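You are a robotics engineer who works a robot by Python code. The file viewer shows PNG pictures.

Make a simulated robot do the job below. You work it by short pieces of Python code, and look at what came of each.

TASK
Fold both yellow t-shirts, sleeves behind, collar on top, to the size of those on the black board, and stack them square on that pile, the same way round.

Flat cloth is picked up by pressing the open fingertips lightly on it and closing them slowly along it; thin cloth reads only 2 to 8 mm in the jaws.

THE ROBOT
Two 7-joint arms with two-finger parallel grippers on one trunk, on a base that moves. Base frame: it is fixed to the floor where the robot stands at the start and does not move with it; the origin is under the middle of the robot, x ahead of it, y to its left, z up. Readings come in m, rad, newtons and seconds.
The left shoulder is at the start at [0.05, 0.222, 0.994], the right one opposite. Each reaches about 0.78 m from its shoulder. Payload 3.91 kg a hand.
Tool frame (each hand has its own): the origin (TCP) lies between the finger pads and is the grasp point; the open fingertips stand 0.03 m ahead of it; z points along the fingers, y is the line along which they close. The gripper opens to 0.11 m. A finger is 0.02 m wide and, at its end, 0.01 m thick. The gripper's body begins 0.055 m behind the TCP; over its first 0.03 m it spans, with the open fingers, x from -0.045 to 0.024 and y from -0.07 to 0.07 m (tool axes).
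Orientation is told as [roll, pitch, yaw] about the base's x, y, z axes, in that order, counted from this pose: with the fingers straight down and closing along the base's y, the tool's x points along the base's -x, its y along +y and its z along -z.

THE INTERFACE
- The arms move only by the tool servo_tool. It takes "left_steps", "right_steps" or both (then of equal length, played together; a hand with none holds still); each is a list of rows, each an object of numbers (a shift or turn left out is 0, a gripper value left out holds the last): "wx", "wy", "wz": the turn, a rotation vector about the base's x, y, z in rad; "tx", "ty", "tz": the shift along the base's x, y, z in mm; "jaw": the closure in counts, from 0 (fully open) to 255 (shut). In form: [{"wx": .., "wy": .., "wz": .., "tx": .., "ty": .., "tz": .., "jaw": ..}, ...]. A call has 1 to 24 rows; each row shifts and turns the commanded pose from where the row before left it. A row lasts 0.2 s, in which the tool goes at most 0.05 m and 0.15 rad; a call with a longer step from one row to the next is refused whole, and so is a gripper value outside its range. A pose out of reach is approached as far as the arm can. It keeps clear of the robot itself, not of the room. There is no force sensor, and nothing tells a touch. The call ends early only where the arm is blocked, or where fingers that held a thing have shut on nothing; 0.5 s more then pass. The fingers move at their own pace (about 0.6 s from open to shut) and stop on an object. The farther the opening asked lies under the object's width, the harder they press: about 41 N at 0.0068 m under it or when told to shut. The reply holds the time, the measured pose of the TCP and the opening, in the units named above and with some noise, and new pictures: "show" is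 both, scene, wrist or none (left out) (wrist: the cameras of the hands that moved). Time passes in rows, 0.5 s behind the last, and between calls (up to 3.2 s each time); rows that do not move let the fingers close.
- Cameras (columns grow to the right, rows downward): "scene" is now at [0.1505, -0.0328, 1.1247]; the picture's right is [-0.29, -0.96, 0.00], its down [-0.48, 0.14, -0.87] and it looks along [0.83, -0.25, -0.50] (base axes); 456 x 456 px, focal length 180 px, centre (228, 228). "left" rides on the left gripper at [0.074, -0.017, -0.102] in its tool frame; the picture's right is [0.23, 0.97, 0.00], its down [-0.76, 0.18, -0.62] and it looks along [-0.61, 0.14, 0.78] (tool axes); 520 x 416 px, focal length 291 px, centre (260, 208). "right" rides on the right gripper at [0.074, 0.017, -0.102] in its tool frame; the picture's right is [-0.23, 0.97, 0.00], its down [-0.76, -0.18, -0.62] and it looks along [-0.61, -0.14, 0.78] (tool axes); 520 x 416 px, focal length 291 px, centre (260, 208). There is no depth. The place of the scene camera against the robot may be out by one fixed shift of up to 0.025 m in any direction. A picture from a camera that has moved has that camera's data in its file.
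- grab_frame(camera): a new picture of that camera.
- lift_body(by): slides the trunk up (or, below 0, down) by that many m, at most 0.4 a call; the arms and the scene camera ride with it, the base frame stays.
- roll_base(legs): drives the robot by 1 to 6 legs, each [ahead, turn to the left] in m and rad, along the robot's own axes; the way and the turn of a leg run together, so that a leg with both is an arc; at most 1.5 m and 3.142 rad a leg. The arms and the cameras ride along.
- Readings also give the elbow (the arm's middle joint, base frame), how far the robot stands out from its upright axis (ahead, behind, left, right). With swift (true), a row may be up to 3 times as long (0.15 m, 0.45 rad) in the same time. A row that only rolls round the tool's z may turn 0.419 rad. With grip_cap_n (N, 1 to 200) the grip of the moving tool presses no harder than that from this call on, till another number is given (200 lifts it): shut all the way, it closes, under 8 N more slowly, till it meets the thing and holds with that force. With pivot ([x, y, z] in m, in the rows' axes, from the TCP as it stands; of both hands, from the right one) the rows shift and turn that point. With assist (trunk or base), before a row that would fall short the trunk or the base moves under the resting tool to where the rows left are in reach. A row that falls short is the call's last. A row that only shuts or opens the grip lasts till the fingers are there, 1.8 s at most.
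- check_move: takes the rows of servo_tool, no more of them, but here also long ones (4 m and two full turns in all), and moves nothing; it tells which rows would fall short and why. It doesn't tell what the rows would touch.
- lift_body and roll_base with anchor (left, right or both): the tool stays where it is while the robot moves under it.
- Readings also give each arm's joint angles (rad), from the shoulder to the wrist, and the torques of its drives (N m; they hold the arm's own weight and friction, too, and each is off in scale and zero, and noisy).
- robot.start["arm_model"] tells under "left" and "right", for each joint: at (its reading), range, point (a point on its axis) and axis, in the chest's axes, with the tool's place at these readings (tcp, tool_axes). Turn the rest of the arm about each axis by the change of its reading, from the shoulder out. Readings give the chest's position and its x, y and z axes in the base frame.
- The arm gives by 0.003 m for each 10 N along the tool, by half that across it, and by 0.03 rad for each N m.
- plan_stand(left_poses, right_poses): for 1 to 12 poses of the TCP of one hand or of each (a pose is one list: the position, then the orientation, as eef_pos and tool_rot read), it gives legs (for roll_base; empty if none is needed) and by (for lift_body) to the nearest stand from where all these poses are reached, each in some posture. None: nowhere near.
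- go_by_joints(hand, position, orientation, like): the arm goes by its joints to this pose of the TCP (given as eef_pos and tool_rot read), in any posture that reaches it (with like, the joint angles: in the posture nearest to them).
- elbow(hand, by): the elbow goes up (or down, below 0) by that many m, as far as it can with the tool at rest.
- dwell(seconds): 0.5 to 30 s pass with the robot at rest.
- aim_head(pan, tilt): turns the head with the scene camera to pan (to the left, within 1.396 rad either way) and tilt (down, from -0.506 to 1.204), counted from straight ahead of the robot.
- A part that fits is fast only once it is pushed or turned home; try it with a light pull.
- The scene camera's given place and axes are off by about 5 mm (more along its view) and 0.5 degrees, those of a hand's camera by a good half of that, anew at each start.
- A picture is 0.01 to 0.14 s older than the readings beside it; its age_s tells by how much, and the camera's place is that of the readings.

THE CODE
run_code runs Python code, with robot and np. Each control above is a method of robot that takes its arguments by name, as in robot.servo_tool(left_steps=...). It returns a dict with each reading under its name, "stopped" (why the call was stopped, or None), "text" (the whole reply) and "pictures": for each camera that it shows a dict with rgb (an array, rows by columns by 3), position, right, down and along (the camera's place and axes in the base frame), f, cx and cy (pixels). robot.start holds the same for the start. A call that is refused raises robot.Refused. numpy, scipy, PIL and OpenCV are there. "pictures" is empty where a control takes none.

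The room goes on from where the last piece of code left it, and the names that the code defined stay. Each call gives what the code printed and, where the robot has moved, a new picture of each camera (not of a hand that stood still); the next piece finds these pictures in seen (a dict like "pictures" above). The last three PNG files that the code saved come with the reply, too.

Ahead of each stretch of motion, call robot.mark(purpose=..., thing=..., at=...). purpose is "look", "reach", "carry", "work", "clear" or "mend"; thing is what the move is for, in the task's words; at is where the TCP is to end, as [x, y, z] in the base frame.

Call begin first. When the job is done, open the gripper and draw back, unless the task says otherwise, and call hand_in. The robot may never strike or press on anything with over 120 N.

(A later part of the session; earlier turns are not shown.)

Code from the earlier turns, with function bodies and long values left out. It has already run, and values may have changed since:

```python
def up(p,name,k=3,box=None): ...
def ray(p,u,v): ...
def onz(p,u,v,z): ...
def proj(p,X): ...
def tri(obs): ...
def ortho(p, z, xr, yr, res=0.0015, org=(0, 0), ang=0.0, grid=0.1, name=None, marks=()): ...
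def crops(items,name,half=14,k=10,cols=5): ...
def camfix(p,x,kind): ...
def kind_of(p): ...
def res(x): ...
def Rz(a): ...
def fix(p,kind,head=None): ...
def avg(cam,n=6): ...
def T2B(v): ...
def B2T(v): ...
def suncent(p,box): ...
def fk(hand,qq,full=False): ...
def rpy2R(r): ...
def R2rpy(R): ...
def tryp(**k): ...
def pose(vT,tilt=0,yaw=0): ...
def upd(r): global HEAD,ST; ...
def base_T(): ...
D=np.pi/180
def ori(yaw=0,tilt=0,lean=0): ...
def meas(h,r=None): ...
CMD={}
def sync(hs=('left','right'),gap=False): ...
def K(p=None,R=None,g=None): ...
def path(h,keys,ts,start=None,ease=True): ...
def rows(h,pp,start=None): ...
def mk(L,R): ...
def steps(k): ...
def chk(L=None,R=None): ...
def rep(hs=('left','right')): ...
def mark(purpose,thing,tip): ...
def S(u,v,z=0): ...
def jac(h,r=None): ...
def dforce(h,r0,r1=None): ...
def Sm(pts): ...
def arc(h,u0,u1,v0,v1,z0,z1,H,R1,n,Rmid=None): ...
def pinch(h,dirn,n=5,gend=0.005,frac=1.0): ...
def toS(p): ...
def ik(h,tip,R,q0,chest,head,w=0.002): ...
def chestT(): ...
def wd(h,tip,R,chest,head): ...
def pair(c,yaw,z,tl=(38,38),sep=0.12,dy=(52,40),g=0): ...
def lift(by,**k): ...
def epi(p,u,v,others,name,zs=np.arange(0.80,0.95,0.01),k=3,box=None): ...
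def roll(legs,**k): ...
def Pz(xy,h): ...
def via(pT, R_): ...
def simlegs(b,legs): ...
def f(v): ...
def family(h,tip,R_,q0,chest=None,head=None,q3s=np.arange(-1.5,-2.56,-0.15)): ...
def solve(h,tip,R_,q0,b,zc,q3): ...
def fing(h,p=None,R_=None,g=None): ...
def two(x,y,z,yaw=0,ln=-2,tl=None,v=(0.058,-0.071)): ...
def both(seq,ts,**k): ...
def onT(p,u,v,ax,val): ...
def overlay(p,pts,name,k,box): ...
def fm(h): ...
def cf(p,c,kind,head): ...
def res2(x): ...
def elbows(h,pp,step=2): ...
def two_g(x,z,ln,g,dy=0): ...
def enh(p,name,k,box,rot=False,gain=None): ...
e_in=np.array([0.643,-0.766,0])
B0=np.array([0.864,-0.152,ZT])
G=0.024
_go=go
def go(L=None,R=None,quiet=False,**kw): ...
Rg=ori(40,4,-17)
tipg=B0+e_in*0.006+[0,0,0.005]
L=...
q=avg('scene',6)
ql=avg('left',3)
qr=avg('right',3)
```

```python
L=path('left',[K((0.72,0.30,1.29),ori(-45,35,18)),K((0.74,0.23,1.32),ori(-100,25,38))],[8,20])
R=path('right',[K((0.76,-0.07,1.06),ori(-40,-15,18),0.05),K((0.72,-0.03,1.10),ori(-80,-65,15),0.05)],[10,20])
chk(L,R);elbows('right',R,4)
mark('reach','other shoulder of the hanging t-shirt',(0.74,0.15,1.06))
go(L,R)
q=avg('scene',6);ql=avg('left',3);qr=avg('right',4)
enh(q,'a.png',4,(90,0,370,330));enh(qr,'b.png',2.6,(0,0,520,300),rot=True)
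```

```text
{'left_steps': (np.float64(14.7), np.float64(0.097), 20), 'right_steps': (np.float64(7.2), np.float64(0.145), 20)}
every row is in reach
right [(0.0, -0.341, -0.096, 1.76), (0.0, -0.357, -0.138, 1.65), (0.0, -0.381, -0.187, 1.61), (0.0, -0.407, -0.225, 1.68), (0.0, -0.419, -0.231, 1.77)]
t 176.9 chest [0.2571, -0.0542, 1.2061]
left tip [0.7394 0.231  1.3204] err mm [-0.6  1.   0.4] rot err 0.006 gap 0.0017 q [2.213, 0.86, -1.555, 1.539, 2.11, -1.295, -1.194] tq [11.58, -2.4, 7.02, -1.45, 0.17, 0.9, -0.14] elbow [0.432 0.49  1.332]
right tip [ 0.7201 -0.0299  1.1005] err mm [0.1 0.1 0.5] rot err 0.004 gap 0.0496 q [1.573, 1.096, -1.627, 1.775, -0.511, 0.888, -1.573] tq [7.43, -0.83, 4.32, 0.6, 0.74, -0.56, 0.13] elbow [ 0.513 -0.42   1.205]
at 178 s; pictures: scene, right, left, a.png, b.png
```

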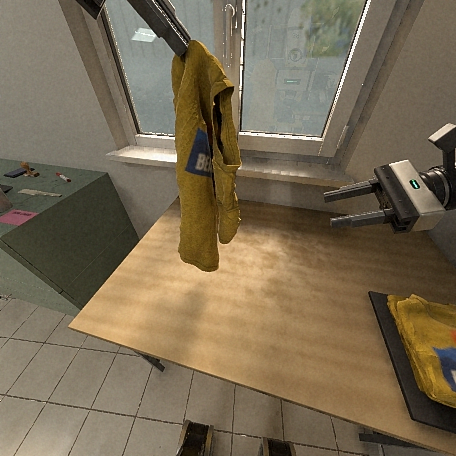

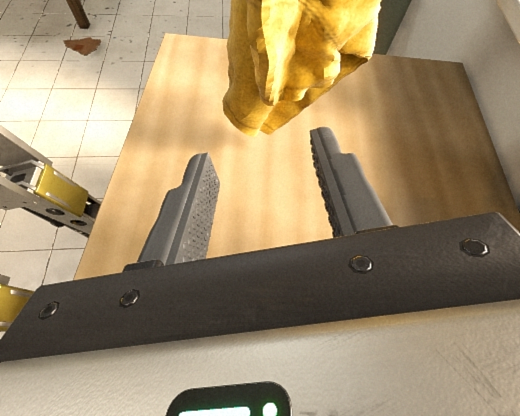

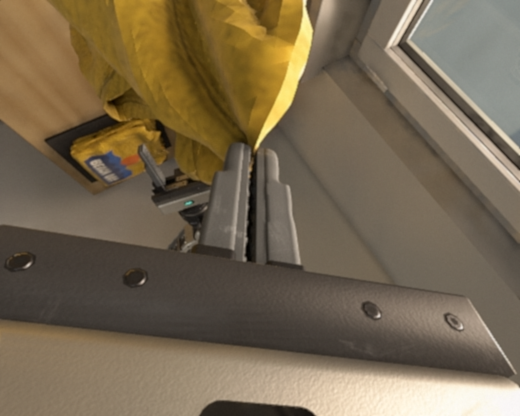

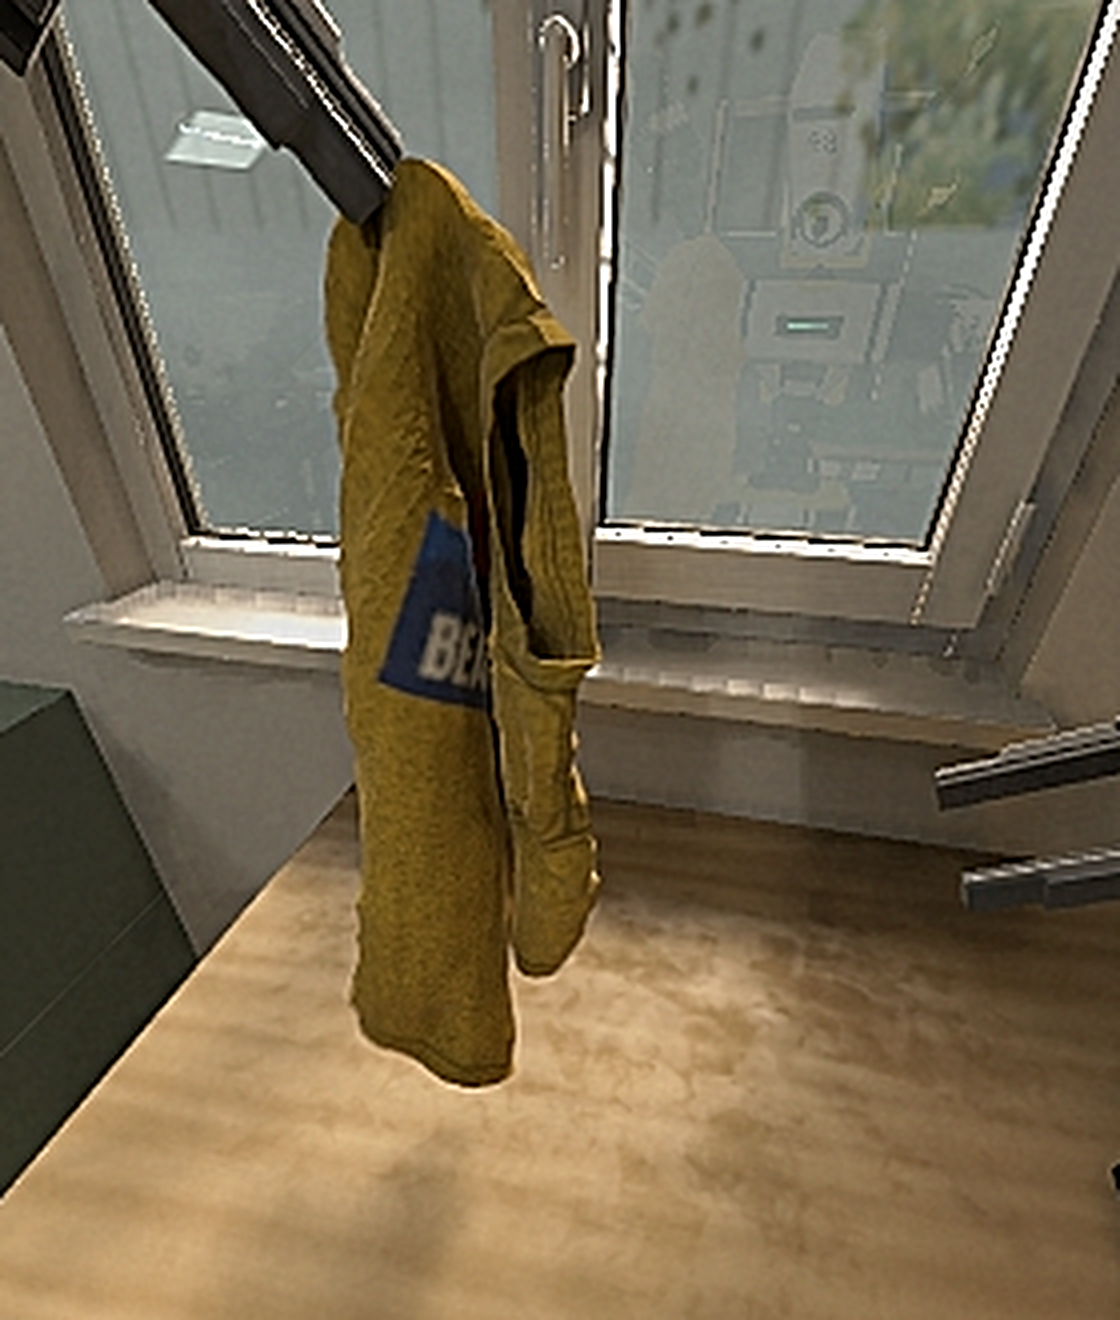

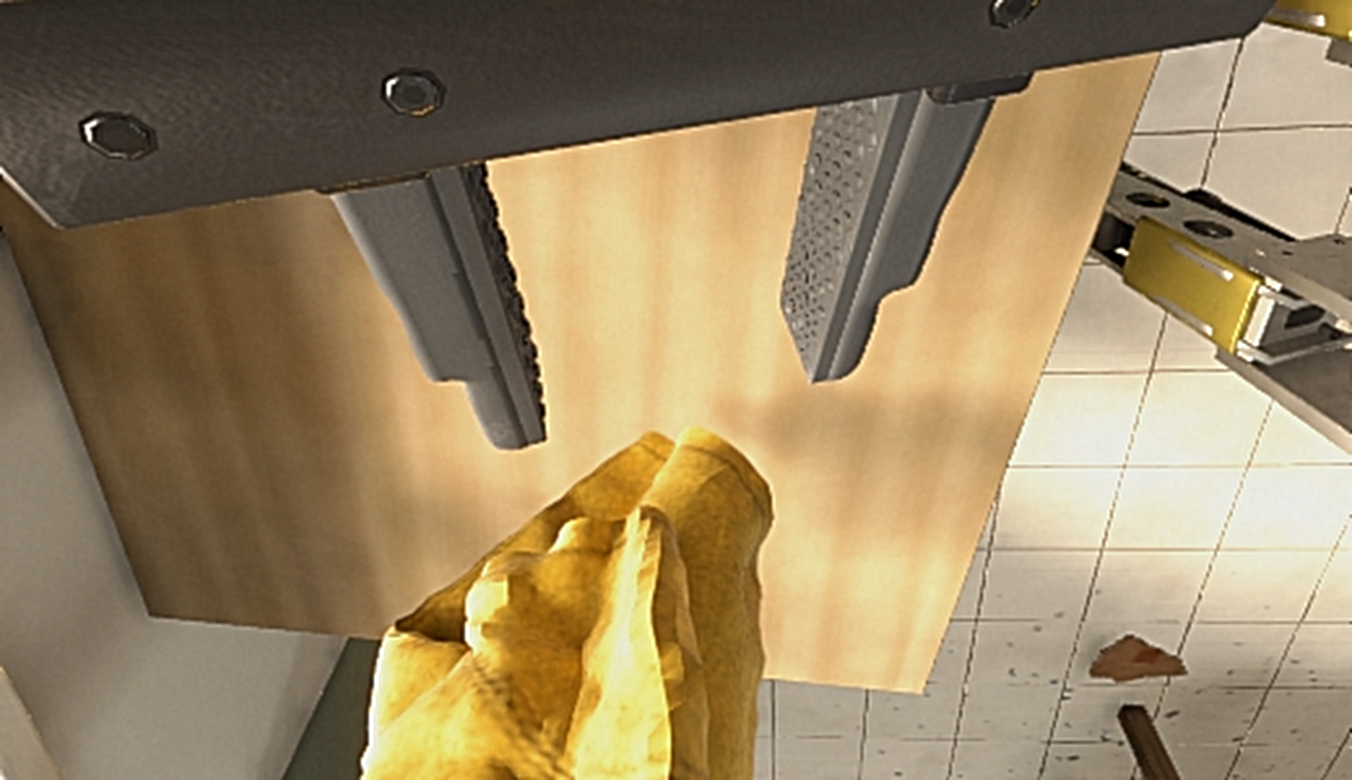

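```python
q=avg('scene',10);qr=avg('right',6)
enh(q,'a.png',11,(190,145,270,260));enh(qr,'b.png',6,(210,0,400,145),gain=0.9)
epi(q,237,209,[qr],'c.png',zs=np.arange(0.98,1.12,0.01),k=5,box=(190,0,420,150))
for z in (1.04,1.06,1.08): print(B2T(onz(q,237,209,z)))
```

```text
[0.7612 0.1541 1.04  ]
[0.7342 0.1491 1.06  ]
[0.7073 0.144  1.08  ]
at 178 s; pictures: a.png, b.png, c.png
```

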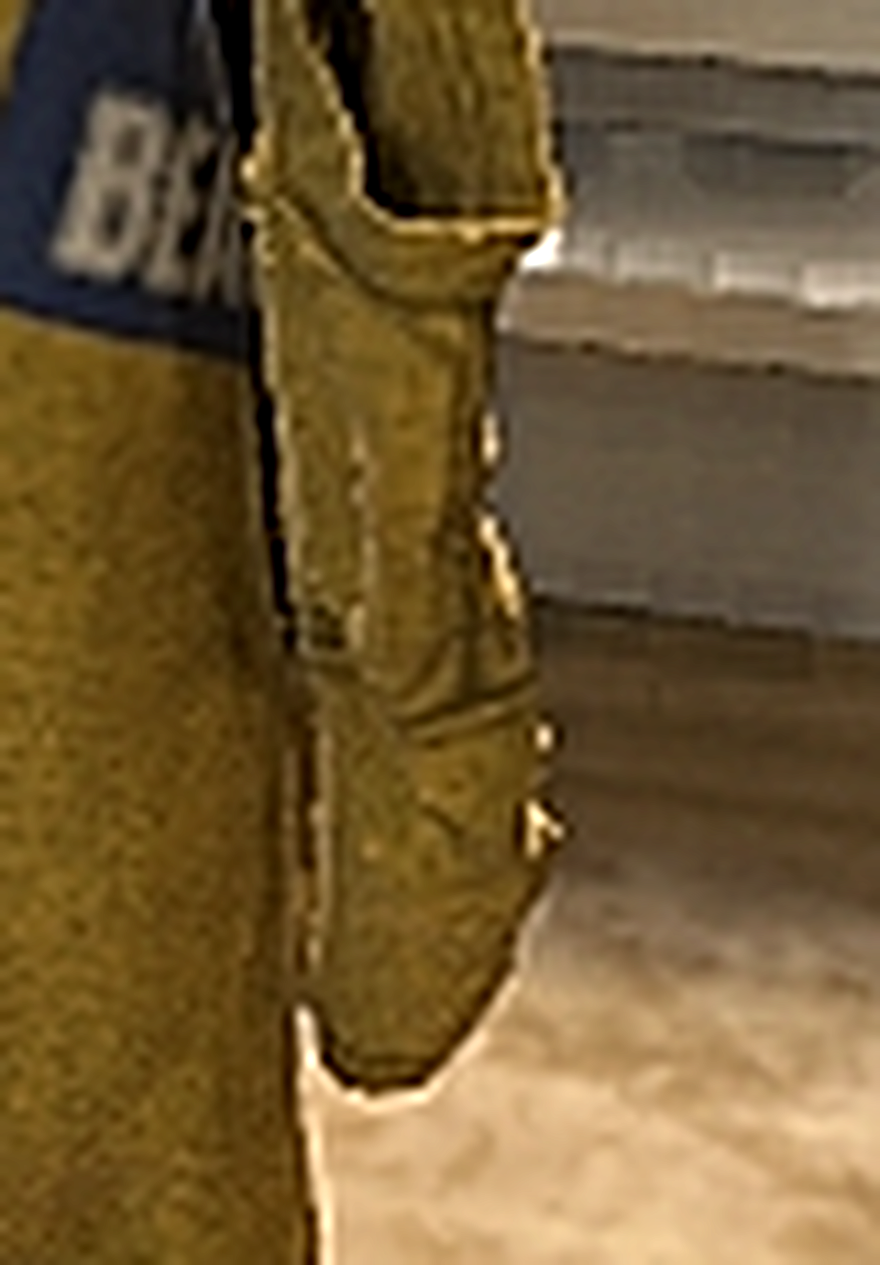

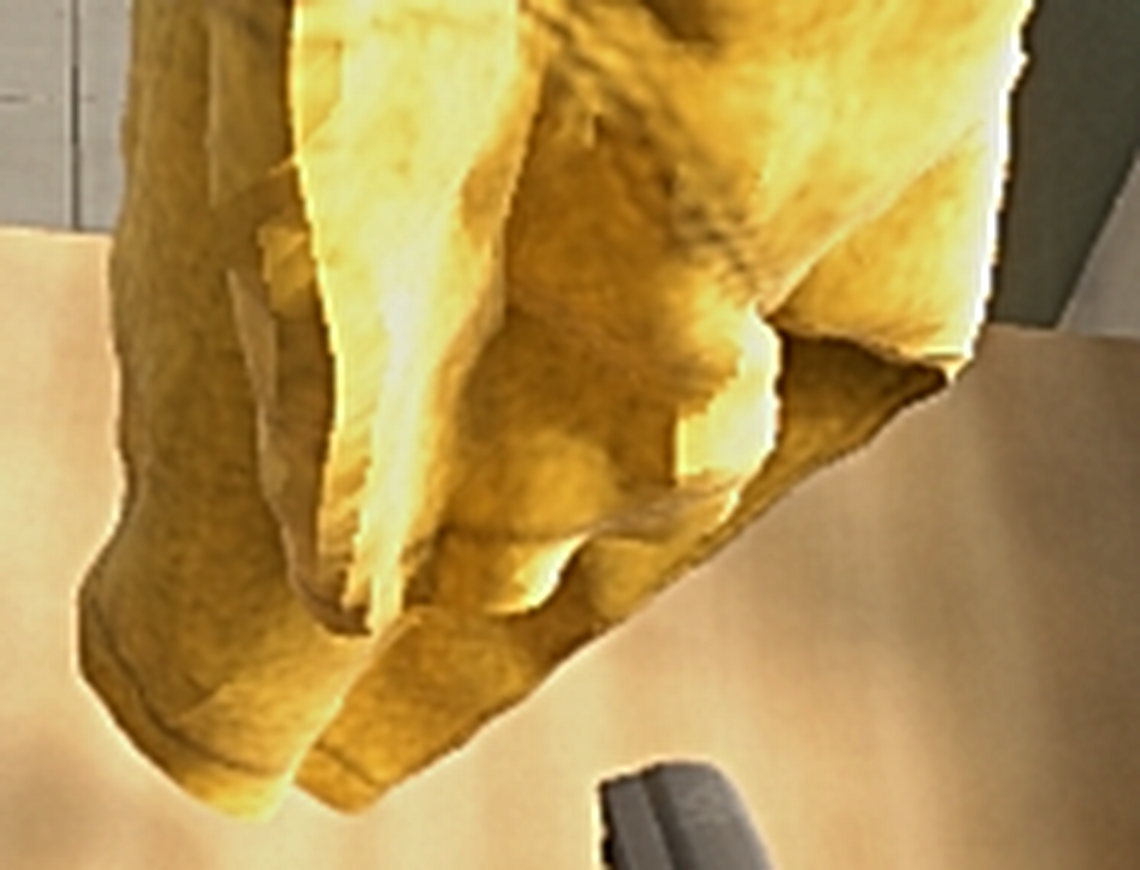

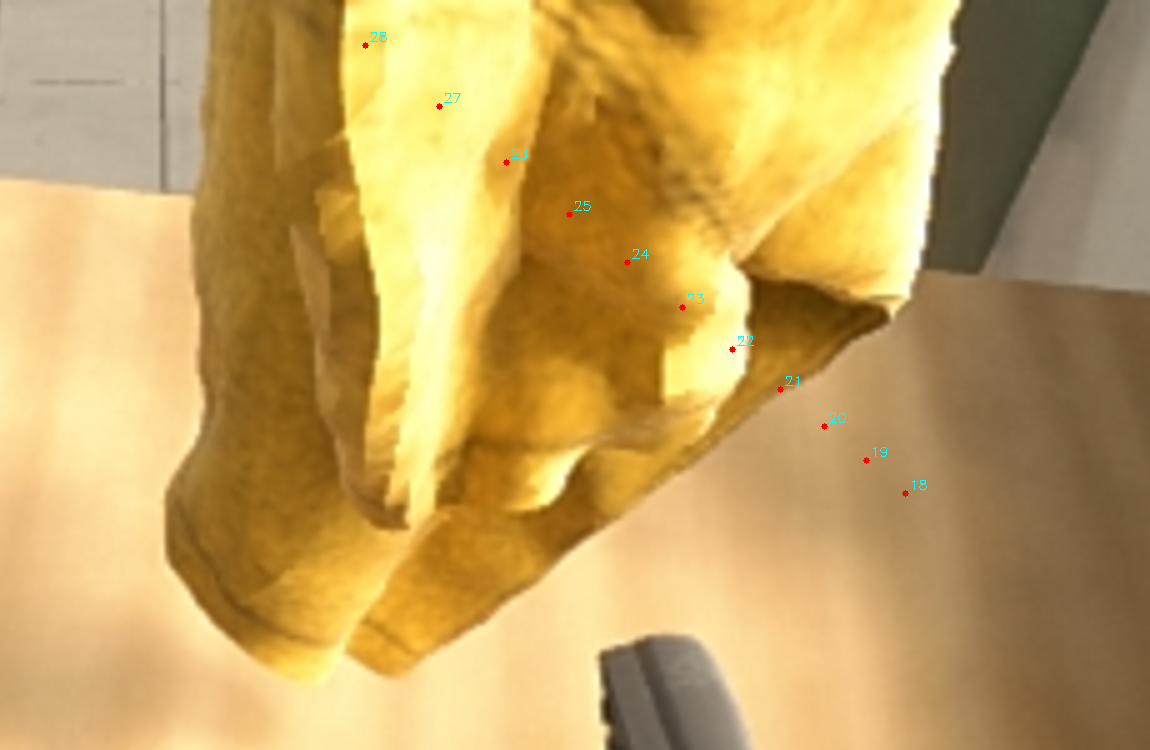

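```python
R=path('right',[K((0.712,0.07,1.085),ori(-88,-78,5),0.045)],[6])
go(None,R)
q=avg('scene',6);qr=avg('right',4)
enh(q,'a.png',8,(190,120,340,260));enh(qr,'b.png',4,(120,0,420,230),gain=0.95)
```

```text
t 180.1 chest [0.2572, -0.0543, 1.2061]
right tip [0.7122 0.0703 1.0849] err mm [ 0.2  0.3 -0.1] rot err 0.004 gap 0.0465 q [1.37, 0.899, -1.56, 1.819, -0.379, 0.557, -1.529] tq [8.04, 0.16, 4.17, 1.69, 0.59, -0.35, 0.02] elbow [ 0.552 -0.38   1.166]
at 180 s; pictures: scene, right, a.png, b.png
```

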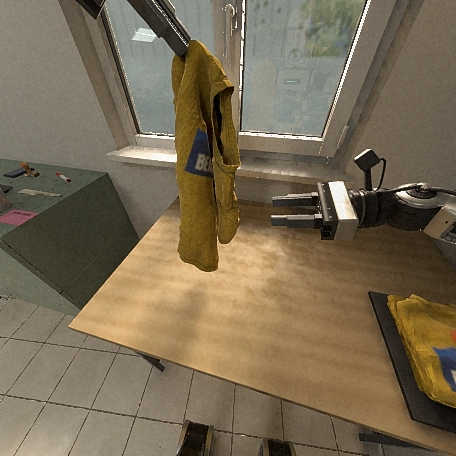

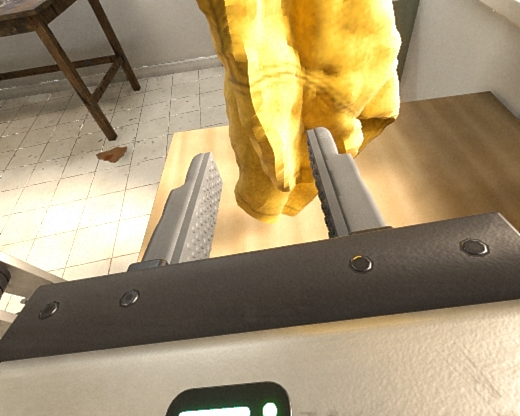

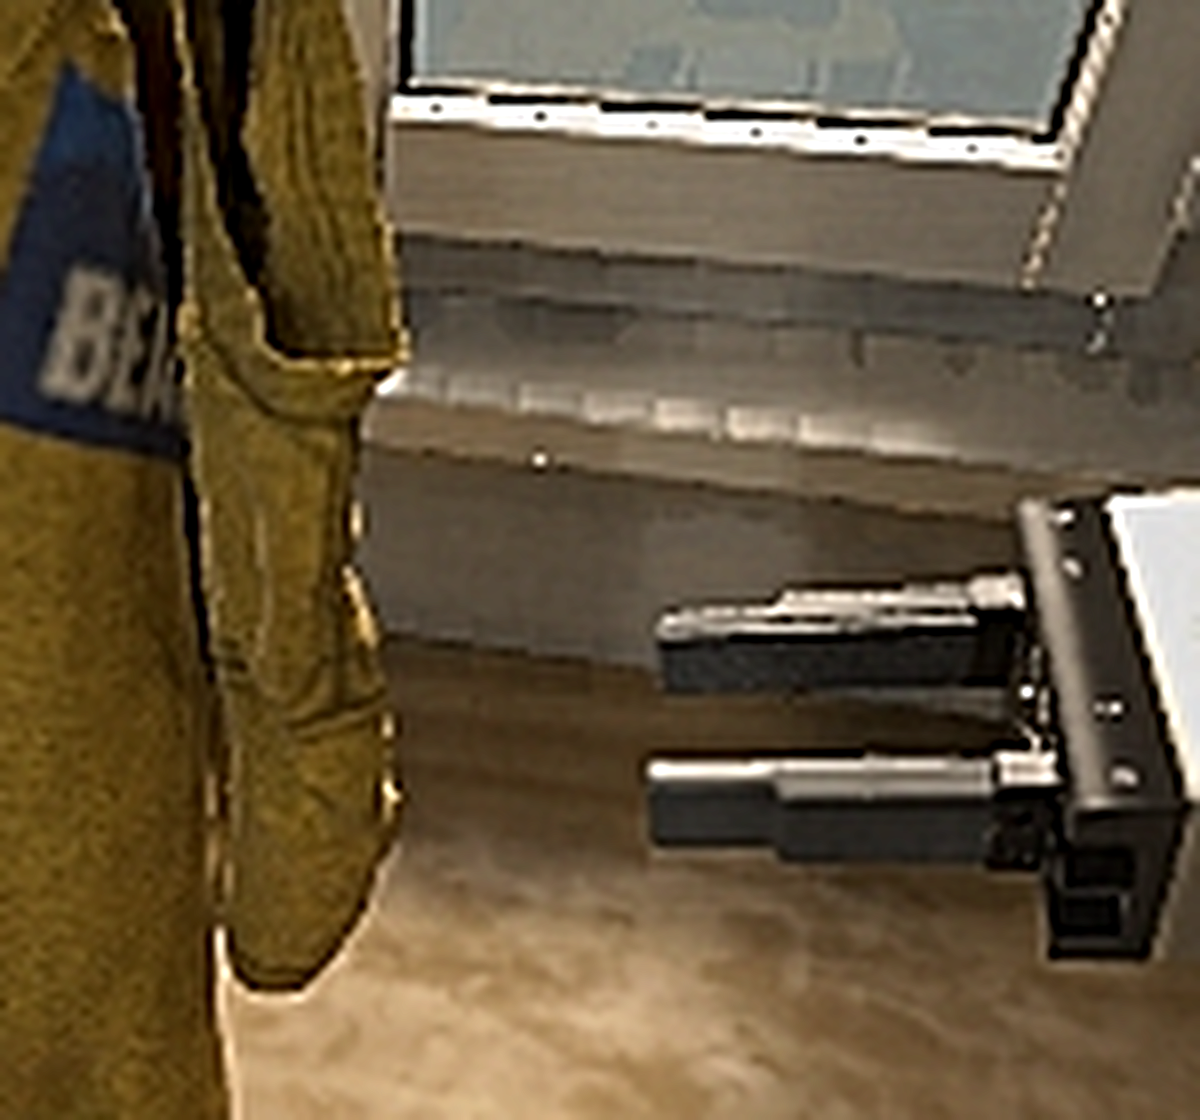

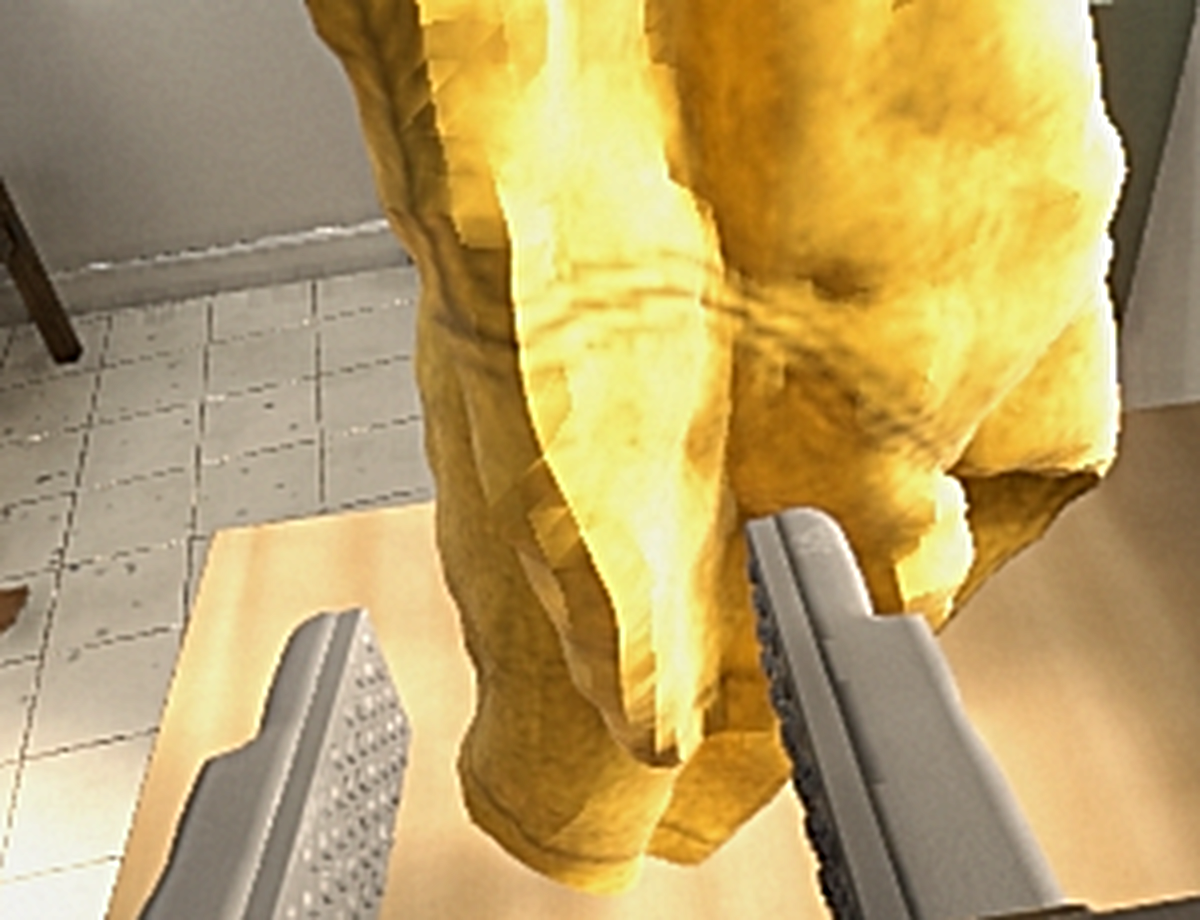

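```python
rep()
```

```text
left tip [0.7398 0.2308 1.3198] err mm [-0.2  0.8 -0.2] rot err 0.005 gap 0.0017 q [2.211, 0.86, -1.555, 1.541, 2.11, -1.293, -1.192] tq [11.84, -2.69, 7.01, -1.65, 0.14, 0.8, -0.2] elbow [0.432 0.49  1.331]
right tip [0.7122 0.0703 1.0849] err mm [ 0.2  0.3 -0.1] rot err 0.004 gap 0.0465 q [1.37, 0.899, -1.56, 1.819, -0.379, 0.557, -1.529] tq [8.04, 0.16, 4.17, 1.69, 0.59, -0.35, 0.02] elbow [ 0.552 -0.38   1.166]
at 180 s; pictures: none, as the robot has not moved
```

```python
q=avg('scene');qr=avg('right');ql=avg('left')
enh(q,'a.png',3,(100,60,380,380))
enh(qr,'b.png',2,(0,0,520,416))
enh(ql,'c.png',2,(0,0,520,416))
```

```text
at 180 s; pictures: a.png, b.png, c.png
```

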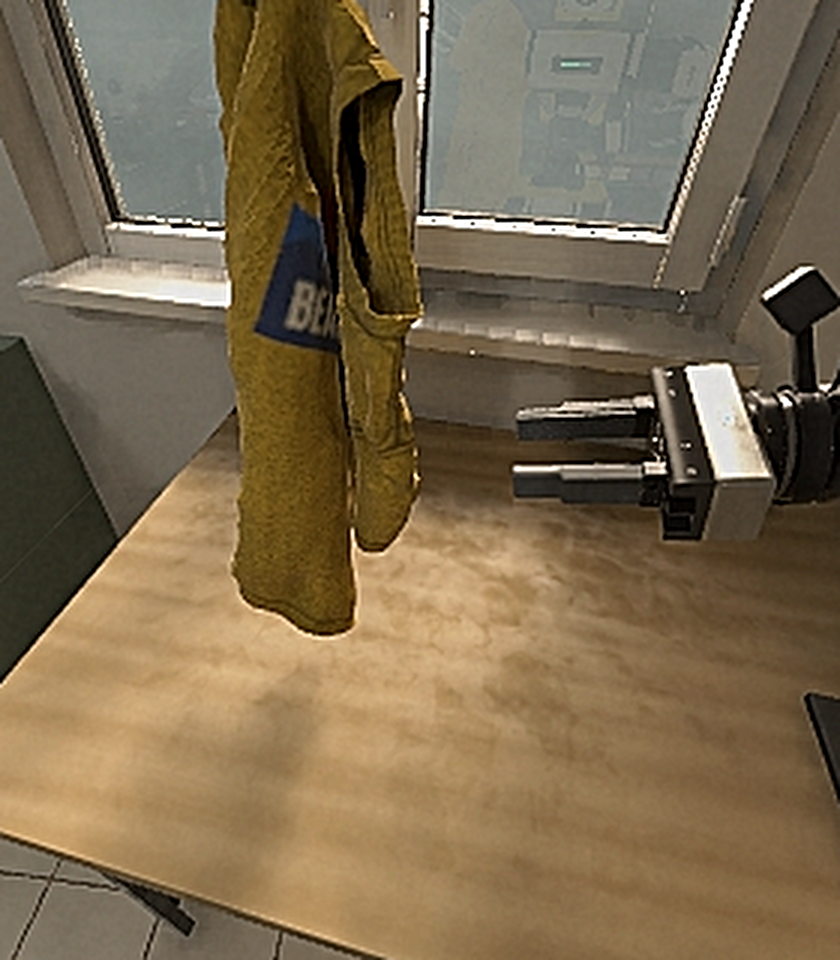

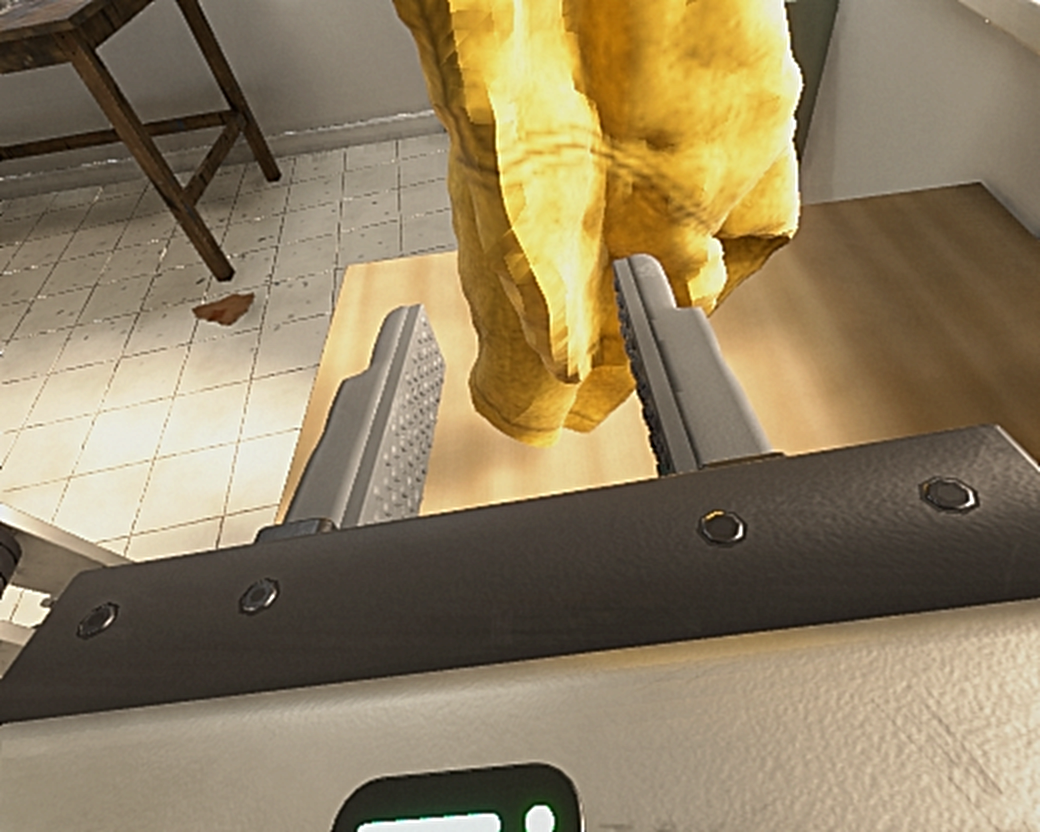

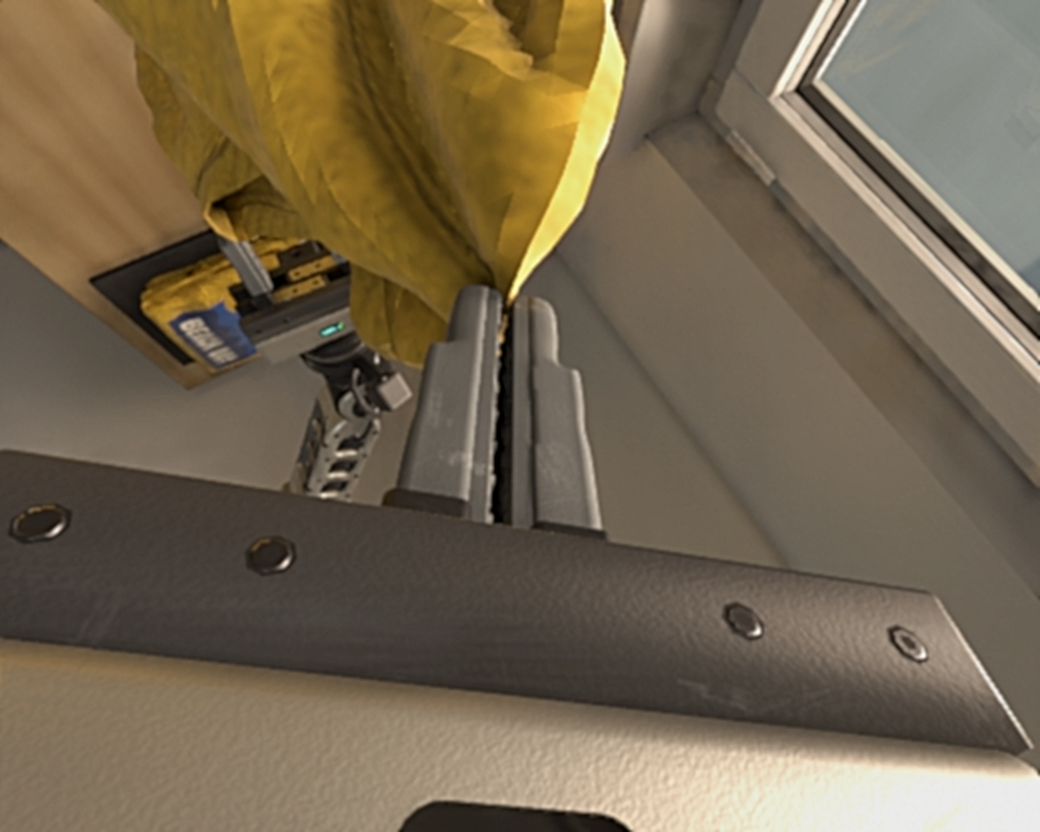

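```python
for uv in [(280,72),(270,74),(290,71)]:
  for s_ in [(237,207),(234,209),(236,208)]:
    X,e=tri([(qr,*uv),(q,*s_)]);print(uv,s_,np.round(B2T(X),4),np.round(e,4))
enh(q,'a.png',8,(195,150,265,255))
enh(qr,'b.png',4,(200,0,420,230),gain=0.95)
print(B2T(q['position']),B2T(qr['position']))
```

```text
(280, 72) (237, 207) [0.7208 0.1488 1.0839] [0.0076 0.0076]
(280, 72) (234, 209) [0.7202 0.1553 1.0795] [0.009 0.009]
(280, 72) (236, 208) [0.7204 0.151  1.0821] [0.0084 0.0084]
(270, 74) (237, 207) [0.7151 0.1473 1.086 ] [0.0058 0.0058]
(270, 74) (234, 209) [0.7143 0.1537 1.0817] [0.0071 0.0071]
(270, 74) (236, 208) [0.7146 0.1495 1.0842] [0.0066 0.0066]
(290, 71) (237, 207) [0.7267 0.1502 1.0815] [0.0092 0.0092]
(290, 71) (234, 209) [0.7263 0.1568 1.077 ] [0.0106 0.0106]
(290, 71) (236, 208) [0.7264 0.1524 1.0797] [0.01 0.01]
[0.4114 0.0887 1.2995] [ 0.7213 -0.0414  1.1827]
at 180 s; pictures: a.png, b.png
```

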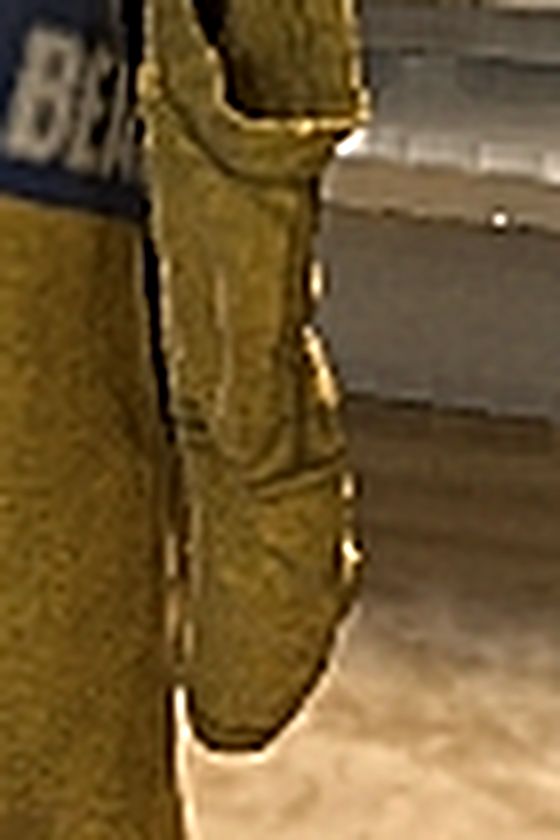

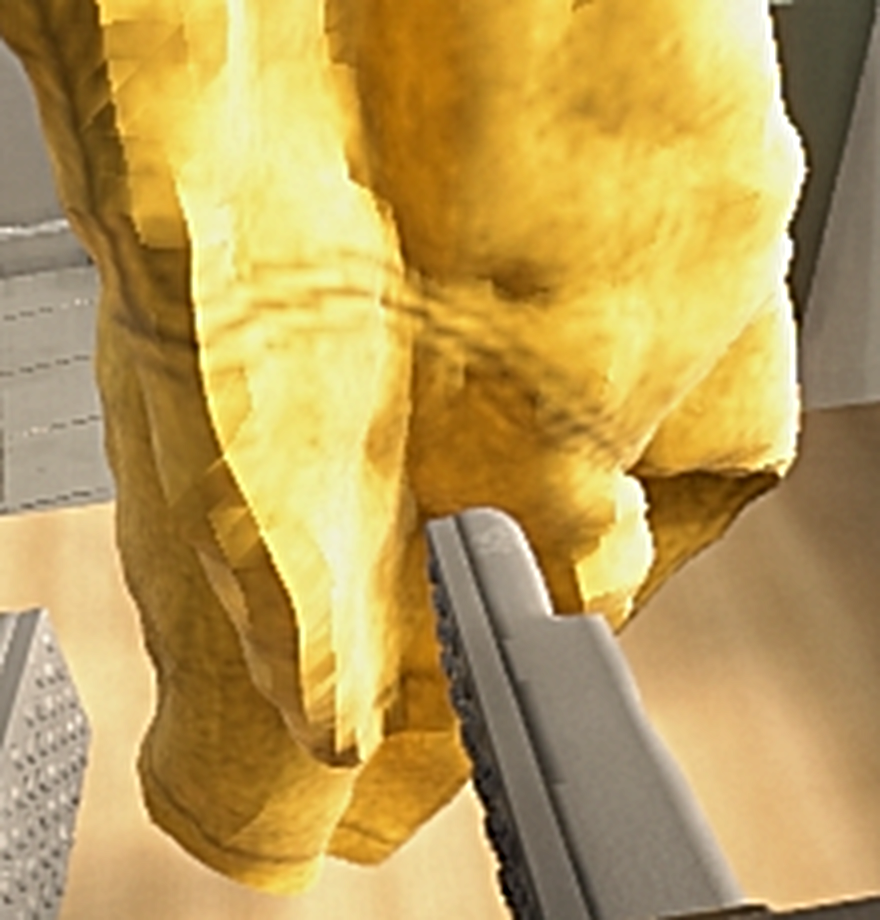

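```python
pts=fm('right')
for uv in [(250,80),(280,72),(298,72)]:
    pts+= [onT(qr,*uv,1,y) for y in (0.11,0.12,0.13,0.14,0.15,0.16,0.17)]
    print(uv,np.round(onT(qr,*uv,1,0.13),3),np.round(onT(qr,*uv,1,0.15),3))
overlay(q,pts,'a.png',7,(200,150,330,255))
overlay(qr,fm('right'),'b.png',2,(0,0,520,416))
```

```text
(250, 80) [0.706 0.13  1.098] [0.704 0.15  1.088]
(280, 72) [0.724 0.13  1.1  ] [0.725 0.15  1.091]
(298, 72) [0.735 0.13  1.099] [0.736 0.15  1.089]
at 180 s; pictures: a.png, b.png
```

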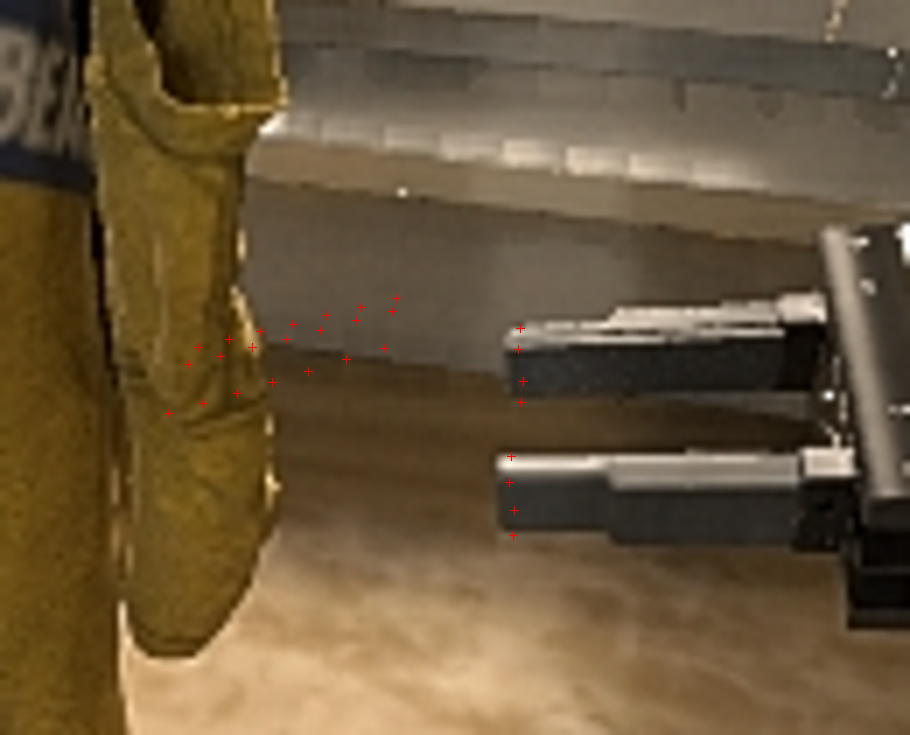

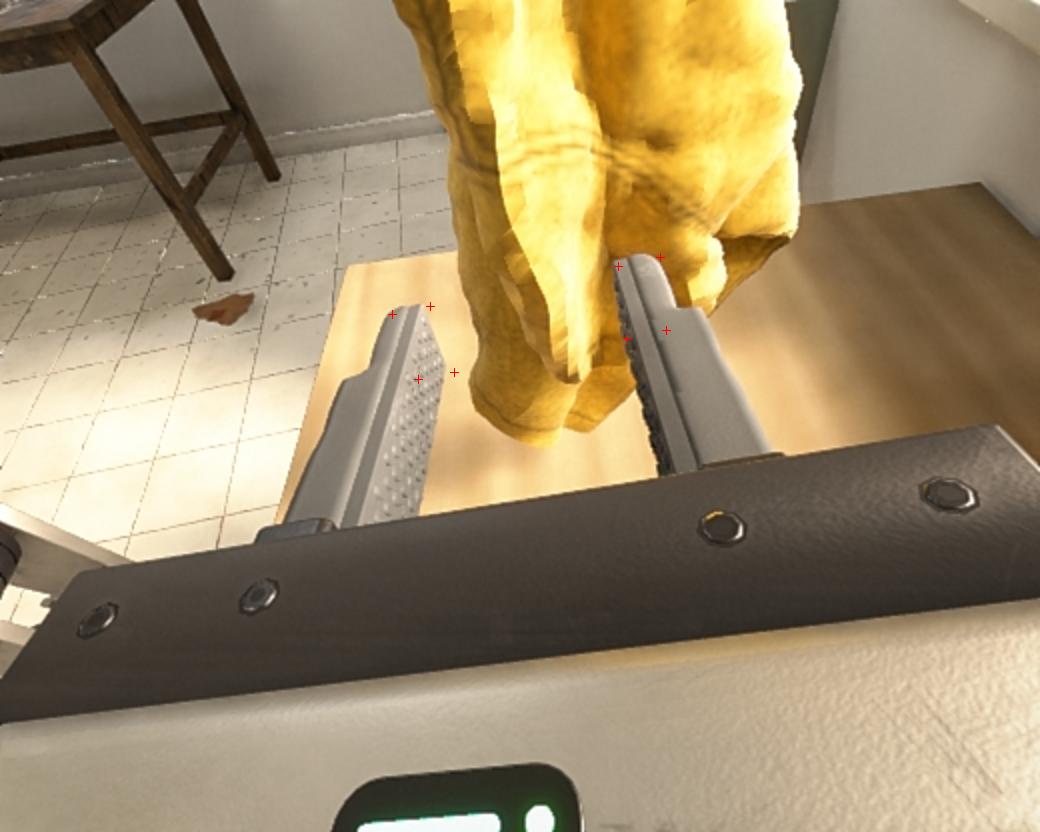

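```python
tg=np.array([0.7205,0.168,1.084])
mark('reach','second yellow t-shirt, other shoulder',tg)
R_=path('right',[K((0.7195,0.125,1.0845),ori(-88,-78,5),0.045),K(tg,ori(-88,-78,5),0.045)],[3,6])
r=go(None,R_)
q=avg('scene');qr=avg('right')
enh(q,'a.png',7,(190,150,320,255))
enh(qr,'b.png',2,(0,0,520,416),gain=0.95)
```

```text
t 181.8 chest [0.2572, -0.0543, 1.2062]
right tip [0.7197 0.1687 1.0841] err mm [-0.8  0.7  0.1] rot err 0.003 gap 0.0465 q [1.428, 0.6, -1.628, 1.686, -0.394, 0.391, -1.464] tq [9.6, -0.82, 4.56, 1.17, 0.41, -0.4, 0.03] elbow [ 0.602 -0.305  1.168]
at 183 s; pictures: scene, right, a.png, b.png
```

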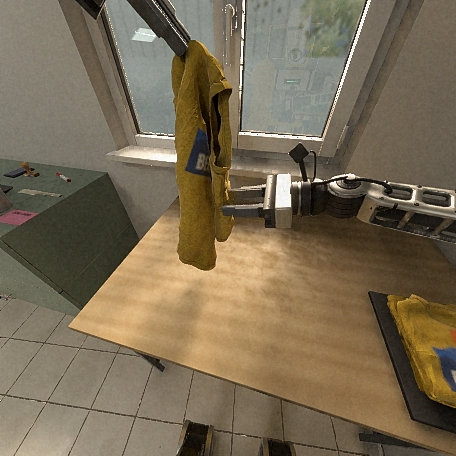

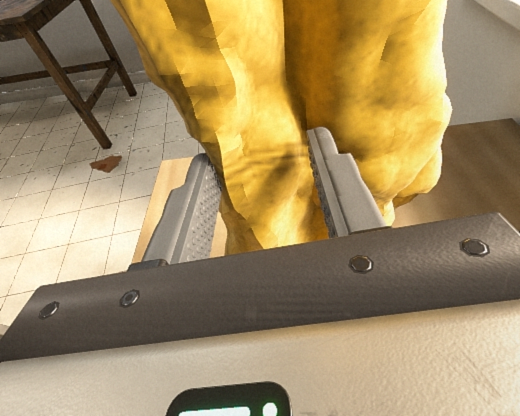

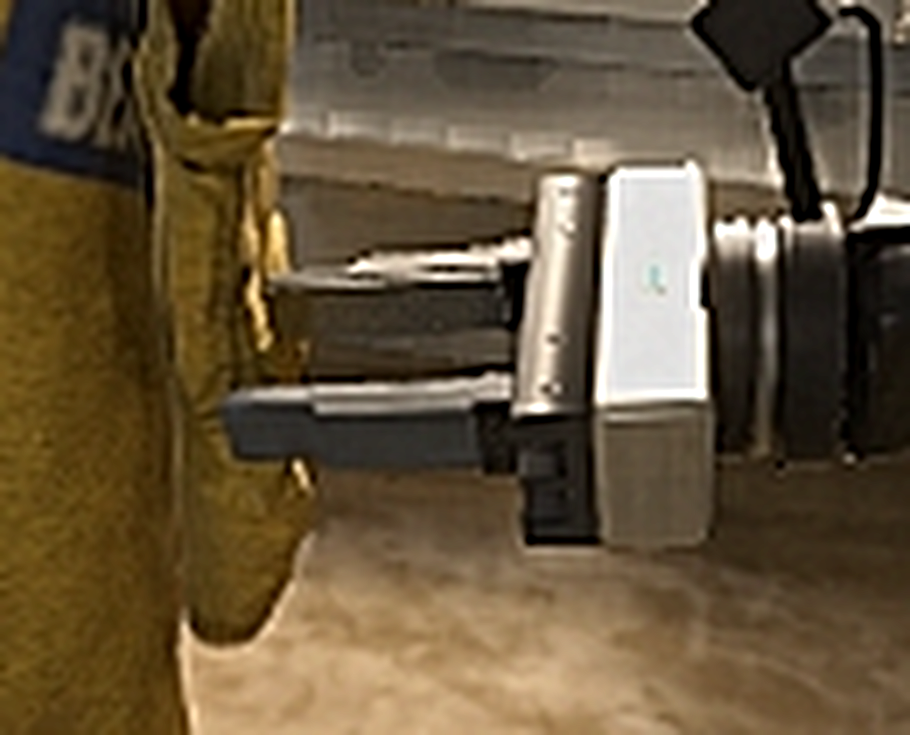

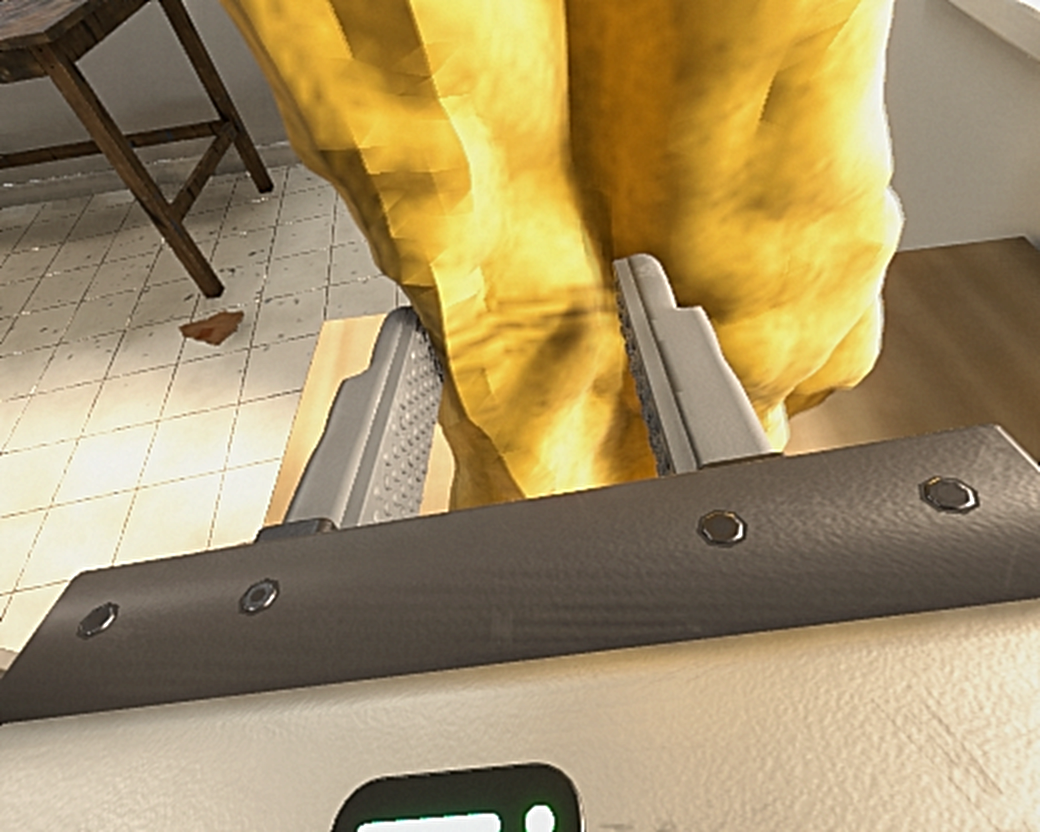

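```python
p_,Rr,_=CMD['right']
r=go(None,[(p_,Rr,g) for g in (0.03,0.015,0,0)])
qr=avg('right');enh(qr,'b.png',2,(0,0,520,416),gain=0.95)
print(CMD['left'][0],base_T(),chestT())
# plan the spread
for tl_,ln_ in [(20,35),(25,30),(20,20),(15,40)]:
  for x,z in [(0.80,1.26),(0.85,1.25),(0.52,0.83)]:
    out=[]
    for h,y,t in (('left',0.26,tl_),('right',-0.01,-tl_)):
        qq,e,pts=ik(h,np.array([x,y,z]),ori(-90,t,ln_),np.array(ST[h+'_joint angles']),chestT(),base_T()[2])
        out.append((round(e,3),np.round(qq,2).tolist()))
    print(tl_,ln_,x,z,out)
```

```text
t 184.1 chest [0.2572, -0.0543, 1.2062]
right tip [0.7202 0.1684 1.084 ] err mm [-0.3  0.4 -0. ] rot err 0.003 gap 0.0022 q [1.426, 0.6, -1.627, 1.686, -0.394, 0.391, -1.464] tq [9.71, -1.32, 4.64, 1.16, 0.42, -0.39, 0.05] elbow [ 0.602 -0.305  1.168]
[0.74 0.23 1.32] [0.2559 0.036  0.104 ] [0.2606 0.0348 1.2062]
20 35 0.8 1.26 [(np.float64(0.0), [2.16, 0.8, -1.69, 1.48, 1.92, -1.22, -1.06]), (np.float64(0.0), [2.53, 0.58, -2.12, 1.66, -1.12, 0.96, -0.62])]
20 35 0.85 1.25 [(np.float64(0.0), [2.08, 0.67, -1.69, 1.25, 1.94, -1.19, -1.18]), (np.float64(0.0), [2.45, 0.49, -2.19, 1.47, -1.04, 0.91, -0.78])]
20 35 0.52 0.83 [(np.float64(0.0), [0.93, 1.41, -1.99, 2.41, -0.15, -0.59, 0.07]), (np.float64(0.0), [1.22, 0.46, -2.43, 2.44, -0.13, -1.51, -2.3])]
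25 30 0.8 1.26 [(np.float64(0.0), [2.12, 0.77, -1.66, 1.36, 2.04, -1.28, -1.15]), (np.float64(0.0), [2.46, 0.62, -2.07, 1.59, -1.01, 1.0, -0.73])]
25 30 0.85 1.25 [(np.float64(0.0), [2.05, 0.62, -1.65, 1.11, 2.05, -1.28, -1.28]), (np.float64(0.0), [2.37, 0.53, -2.1, 1.39, -0.94, 0.98, -0.88])]
25 30 0.52 0.83 [(np.float64(0.0), [0.97, 1.44, -1.95, 2.36, 0.2, -0.42, -0.19]), (np.float64(0.016), [-0.84, -0.38, -0.09, 2.45, -2.84, 1.18, -1.96])]
20 20 0.8 1.26 [(np.float64(0.0), [2.14, 0.62, -1.69, 1.16, 2.08, -1.49, -1.14]), (np.float64(0.0), [2.43, 0.5, -2.07, 1.38, -0.86, 1.21, -0.79])]
20 20 0.85 1.25 [(np.float64(0.0), [2.06, 0.45, -1.68, 0.83, 2.07, -1.51, -1.29]), (np.float64(0.0), [2.32, 0.4, -2.09, 1.14, -0.84, 1.23, -0.93])]
20 20 0.52 0.83 [(np.float64(0.0), [1.16, 1.36, -2.01, 2.38, 0.61, -0.64, -0.36]), (np.float64(0.007), [0.95, 0.78, -1.88, 2.45, -2.84, 1.25, 0.33])]
15 40 0.8 1.26 [(np.float64(0.0), [2.19, 0.81, -1.71, 1.59, 1.78, -1.17, -0.94]), (np.float64(0.0), [2.55, 0.55, -2.13, 1.73, -1.28, 0.96, -0.48])]
15 40 0.85 1.25 [(np.float64(0.0), [2.12, 0.7, -1.73, 1.38, 1.8, -1.12, -1.05]), (np.float64(0.0), [2.53, 0.44, -2.28, 1.54, -1.14, 0.84, -0.64])]
15 40 0.52 0.83 [(np.float64(0.0), [0.9, 1.34, -2.06, 2.43, -0.38, -0.79, 0.21]), (np.float64(0.0), [1.15, 0.36, -2.41, 2.41, -0.09, -1.72, -2.3])]
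at 184 s; pictures: scene, right, b.png
```

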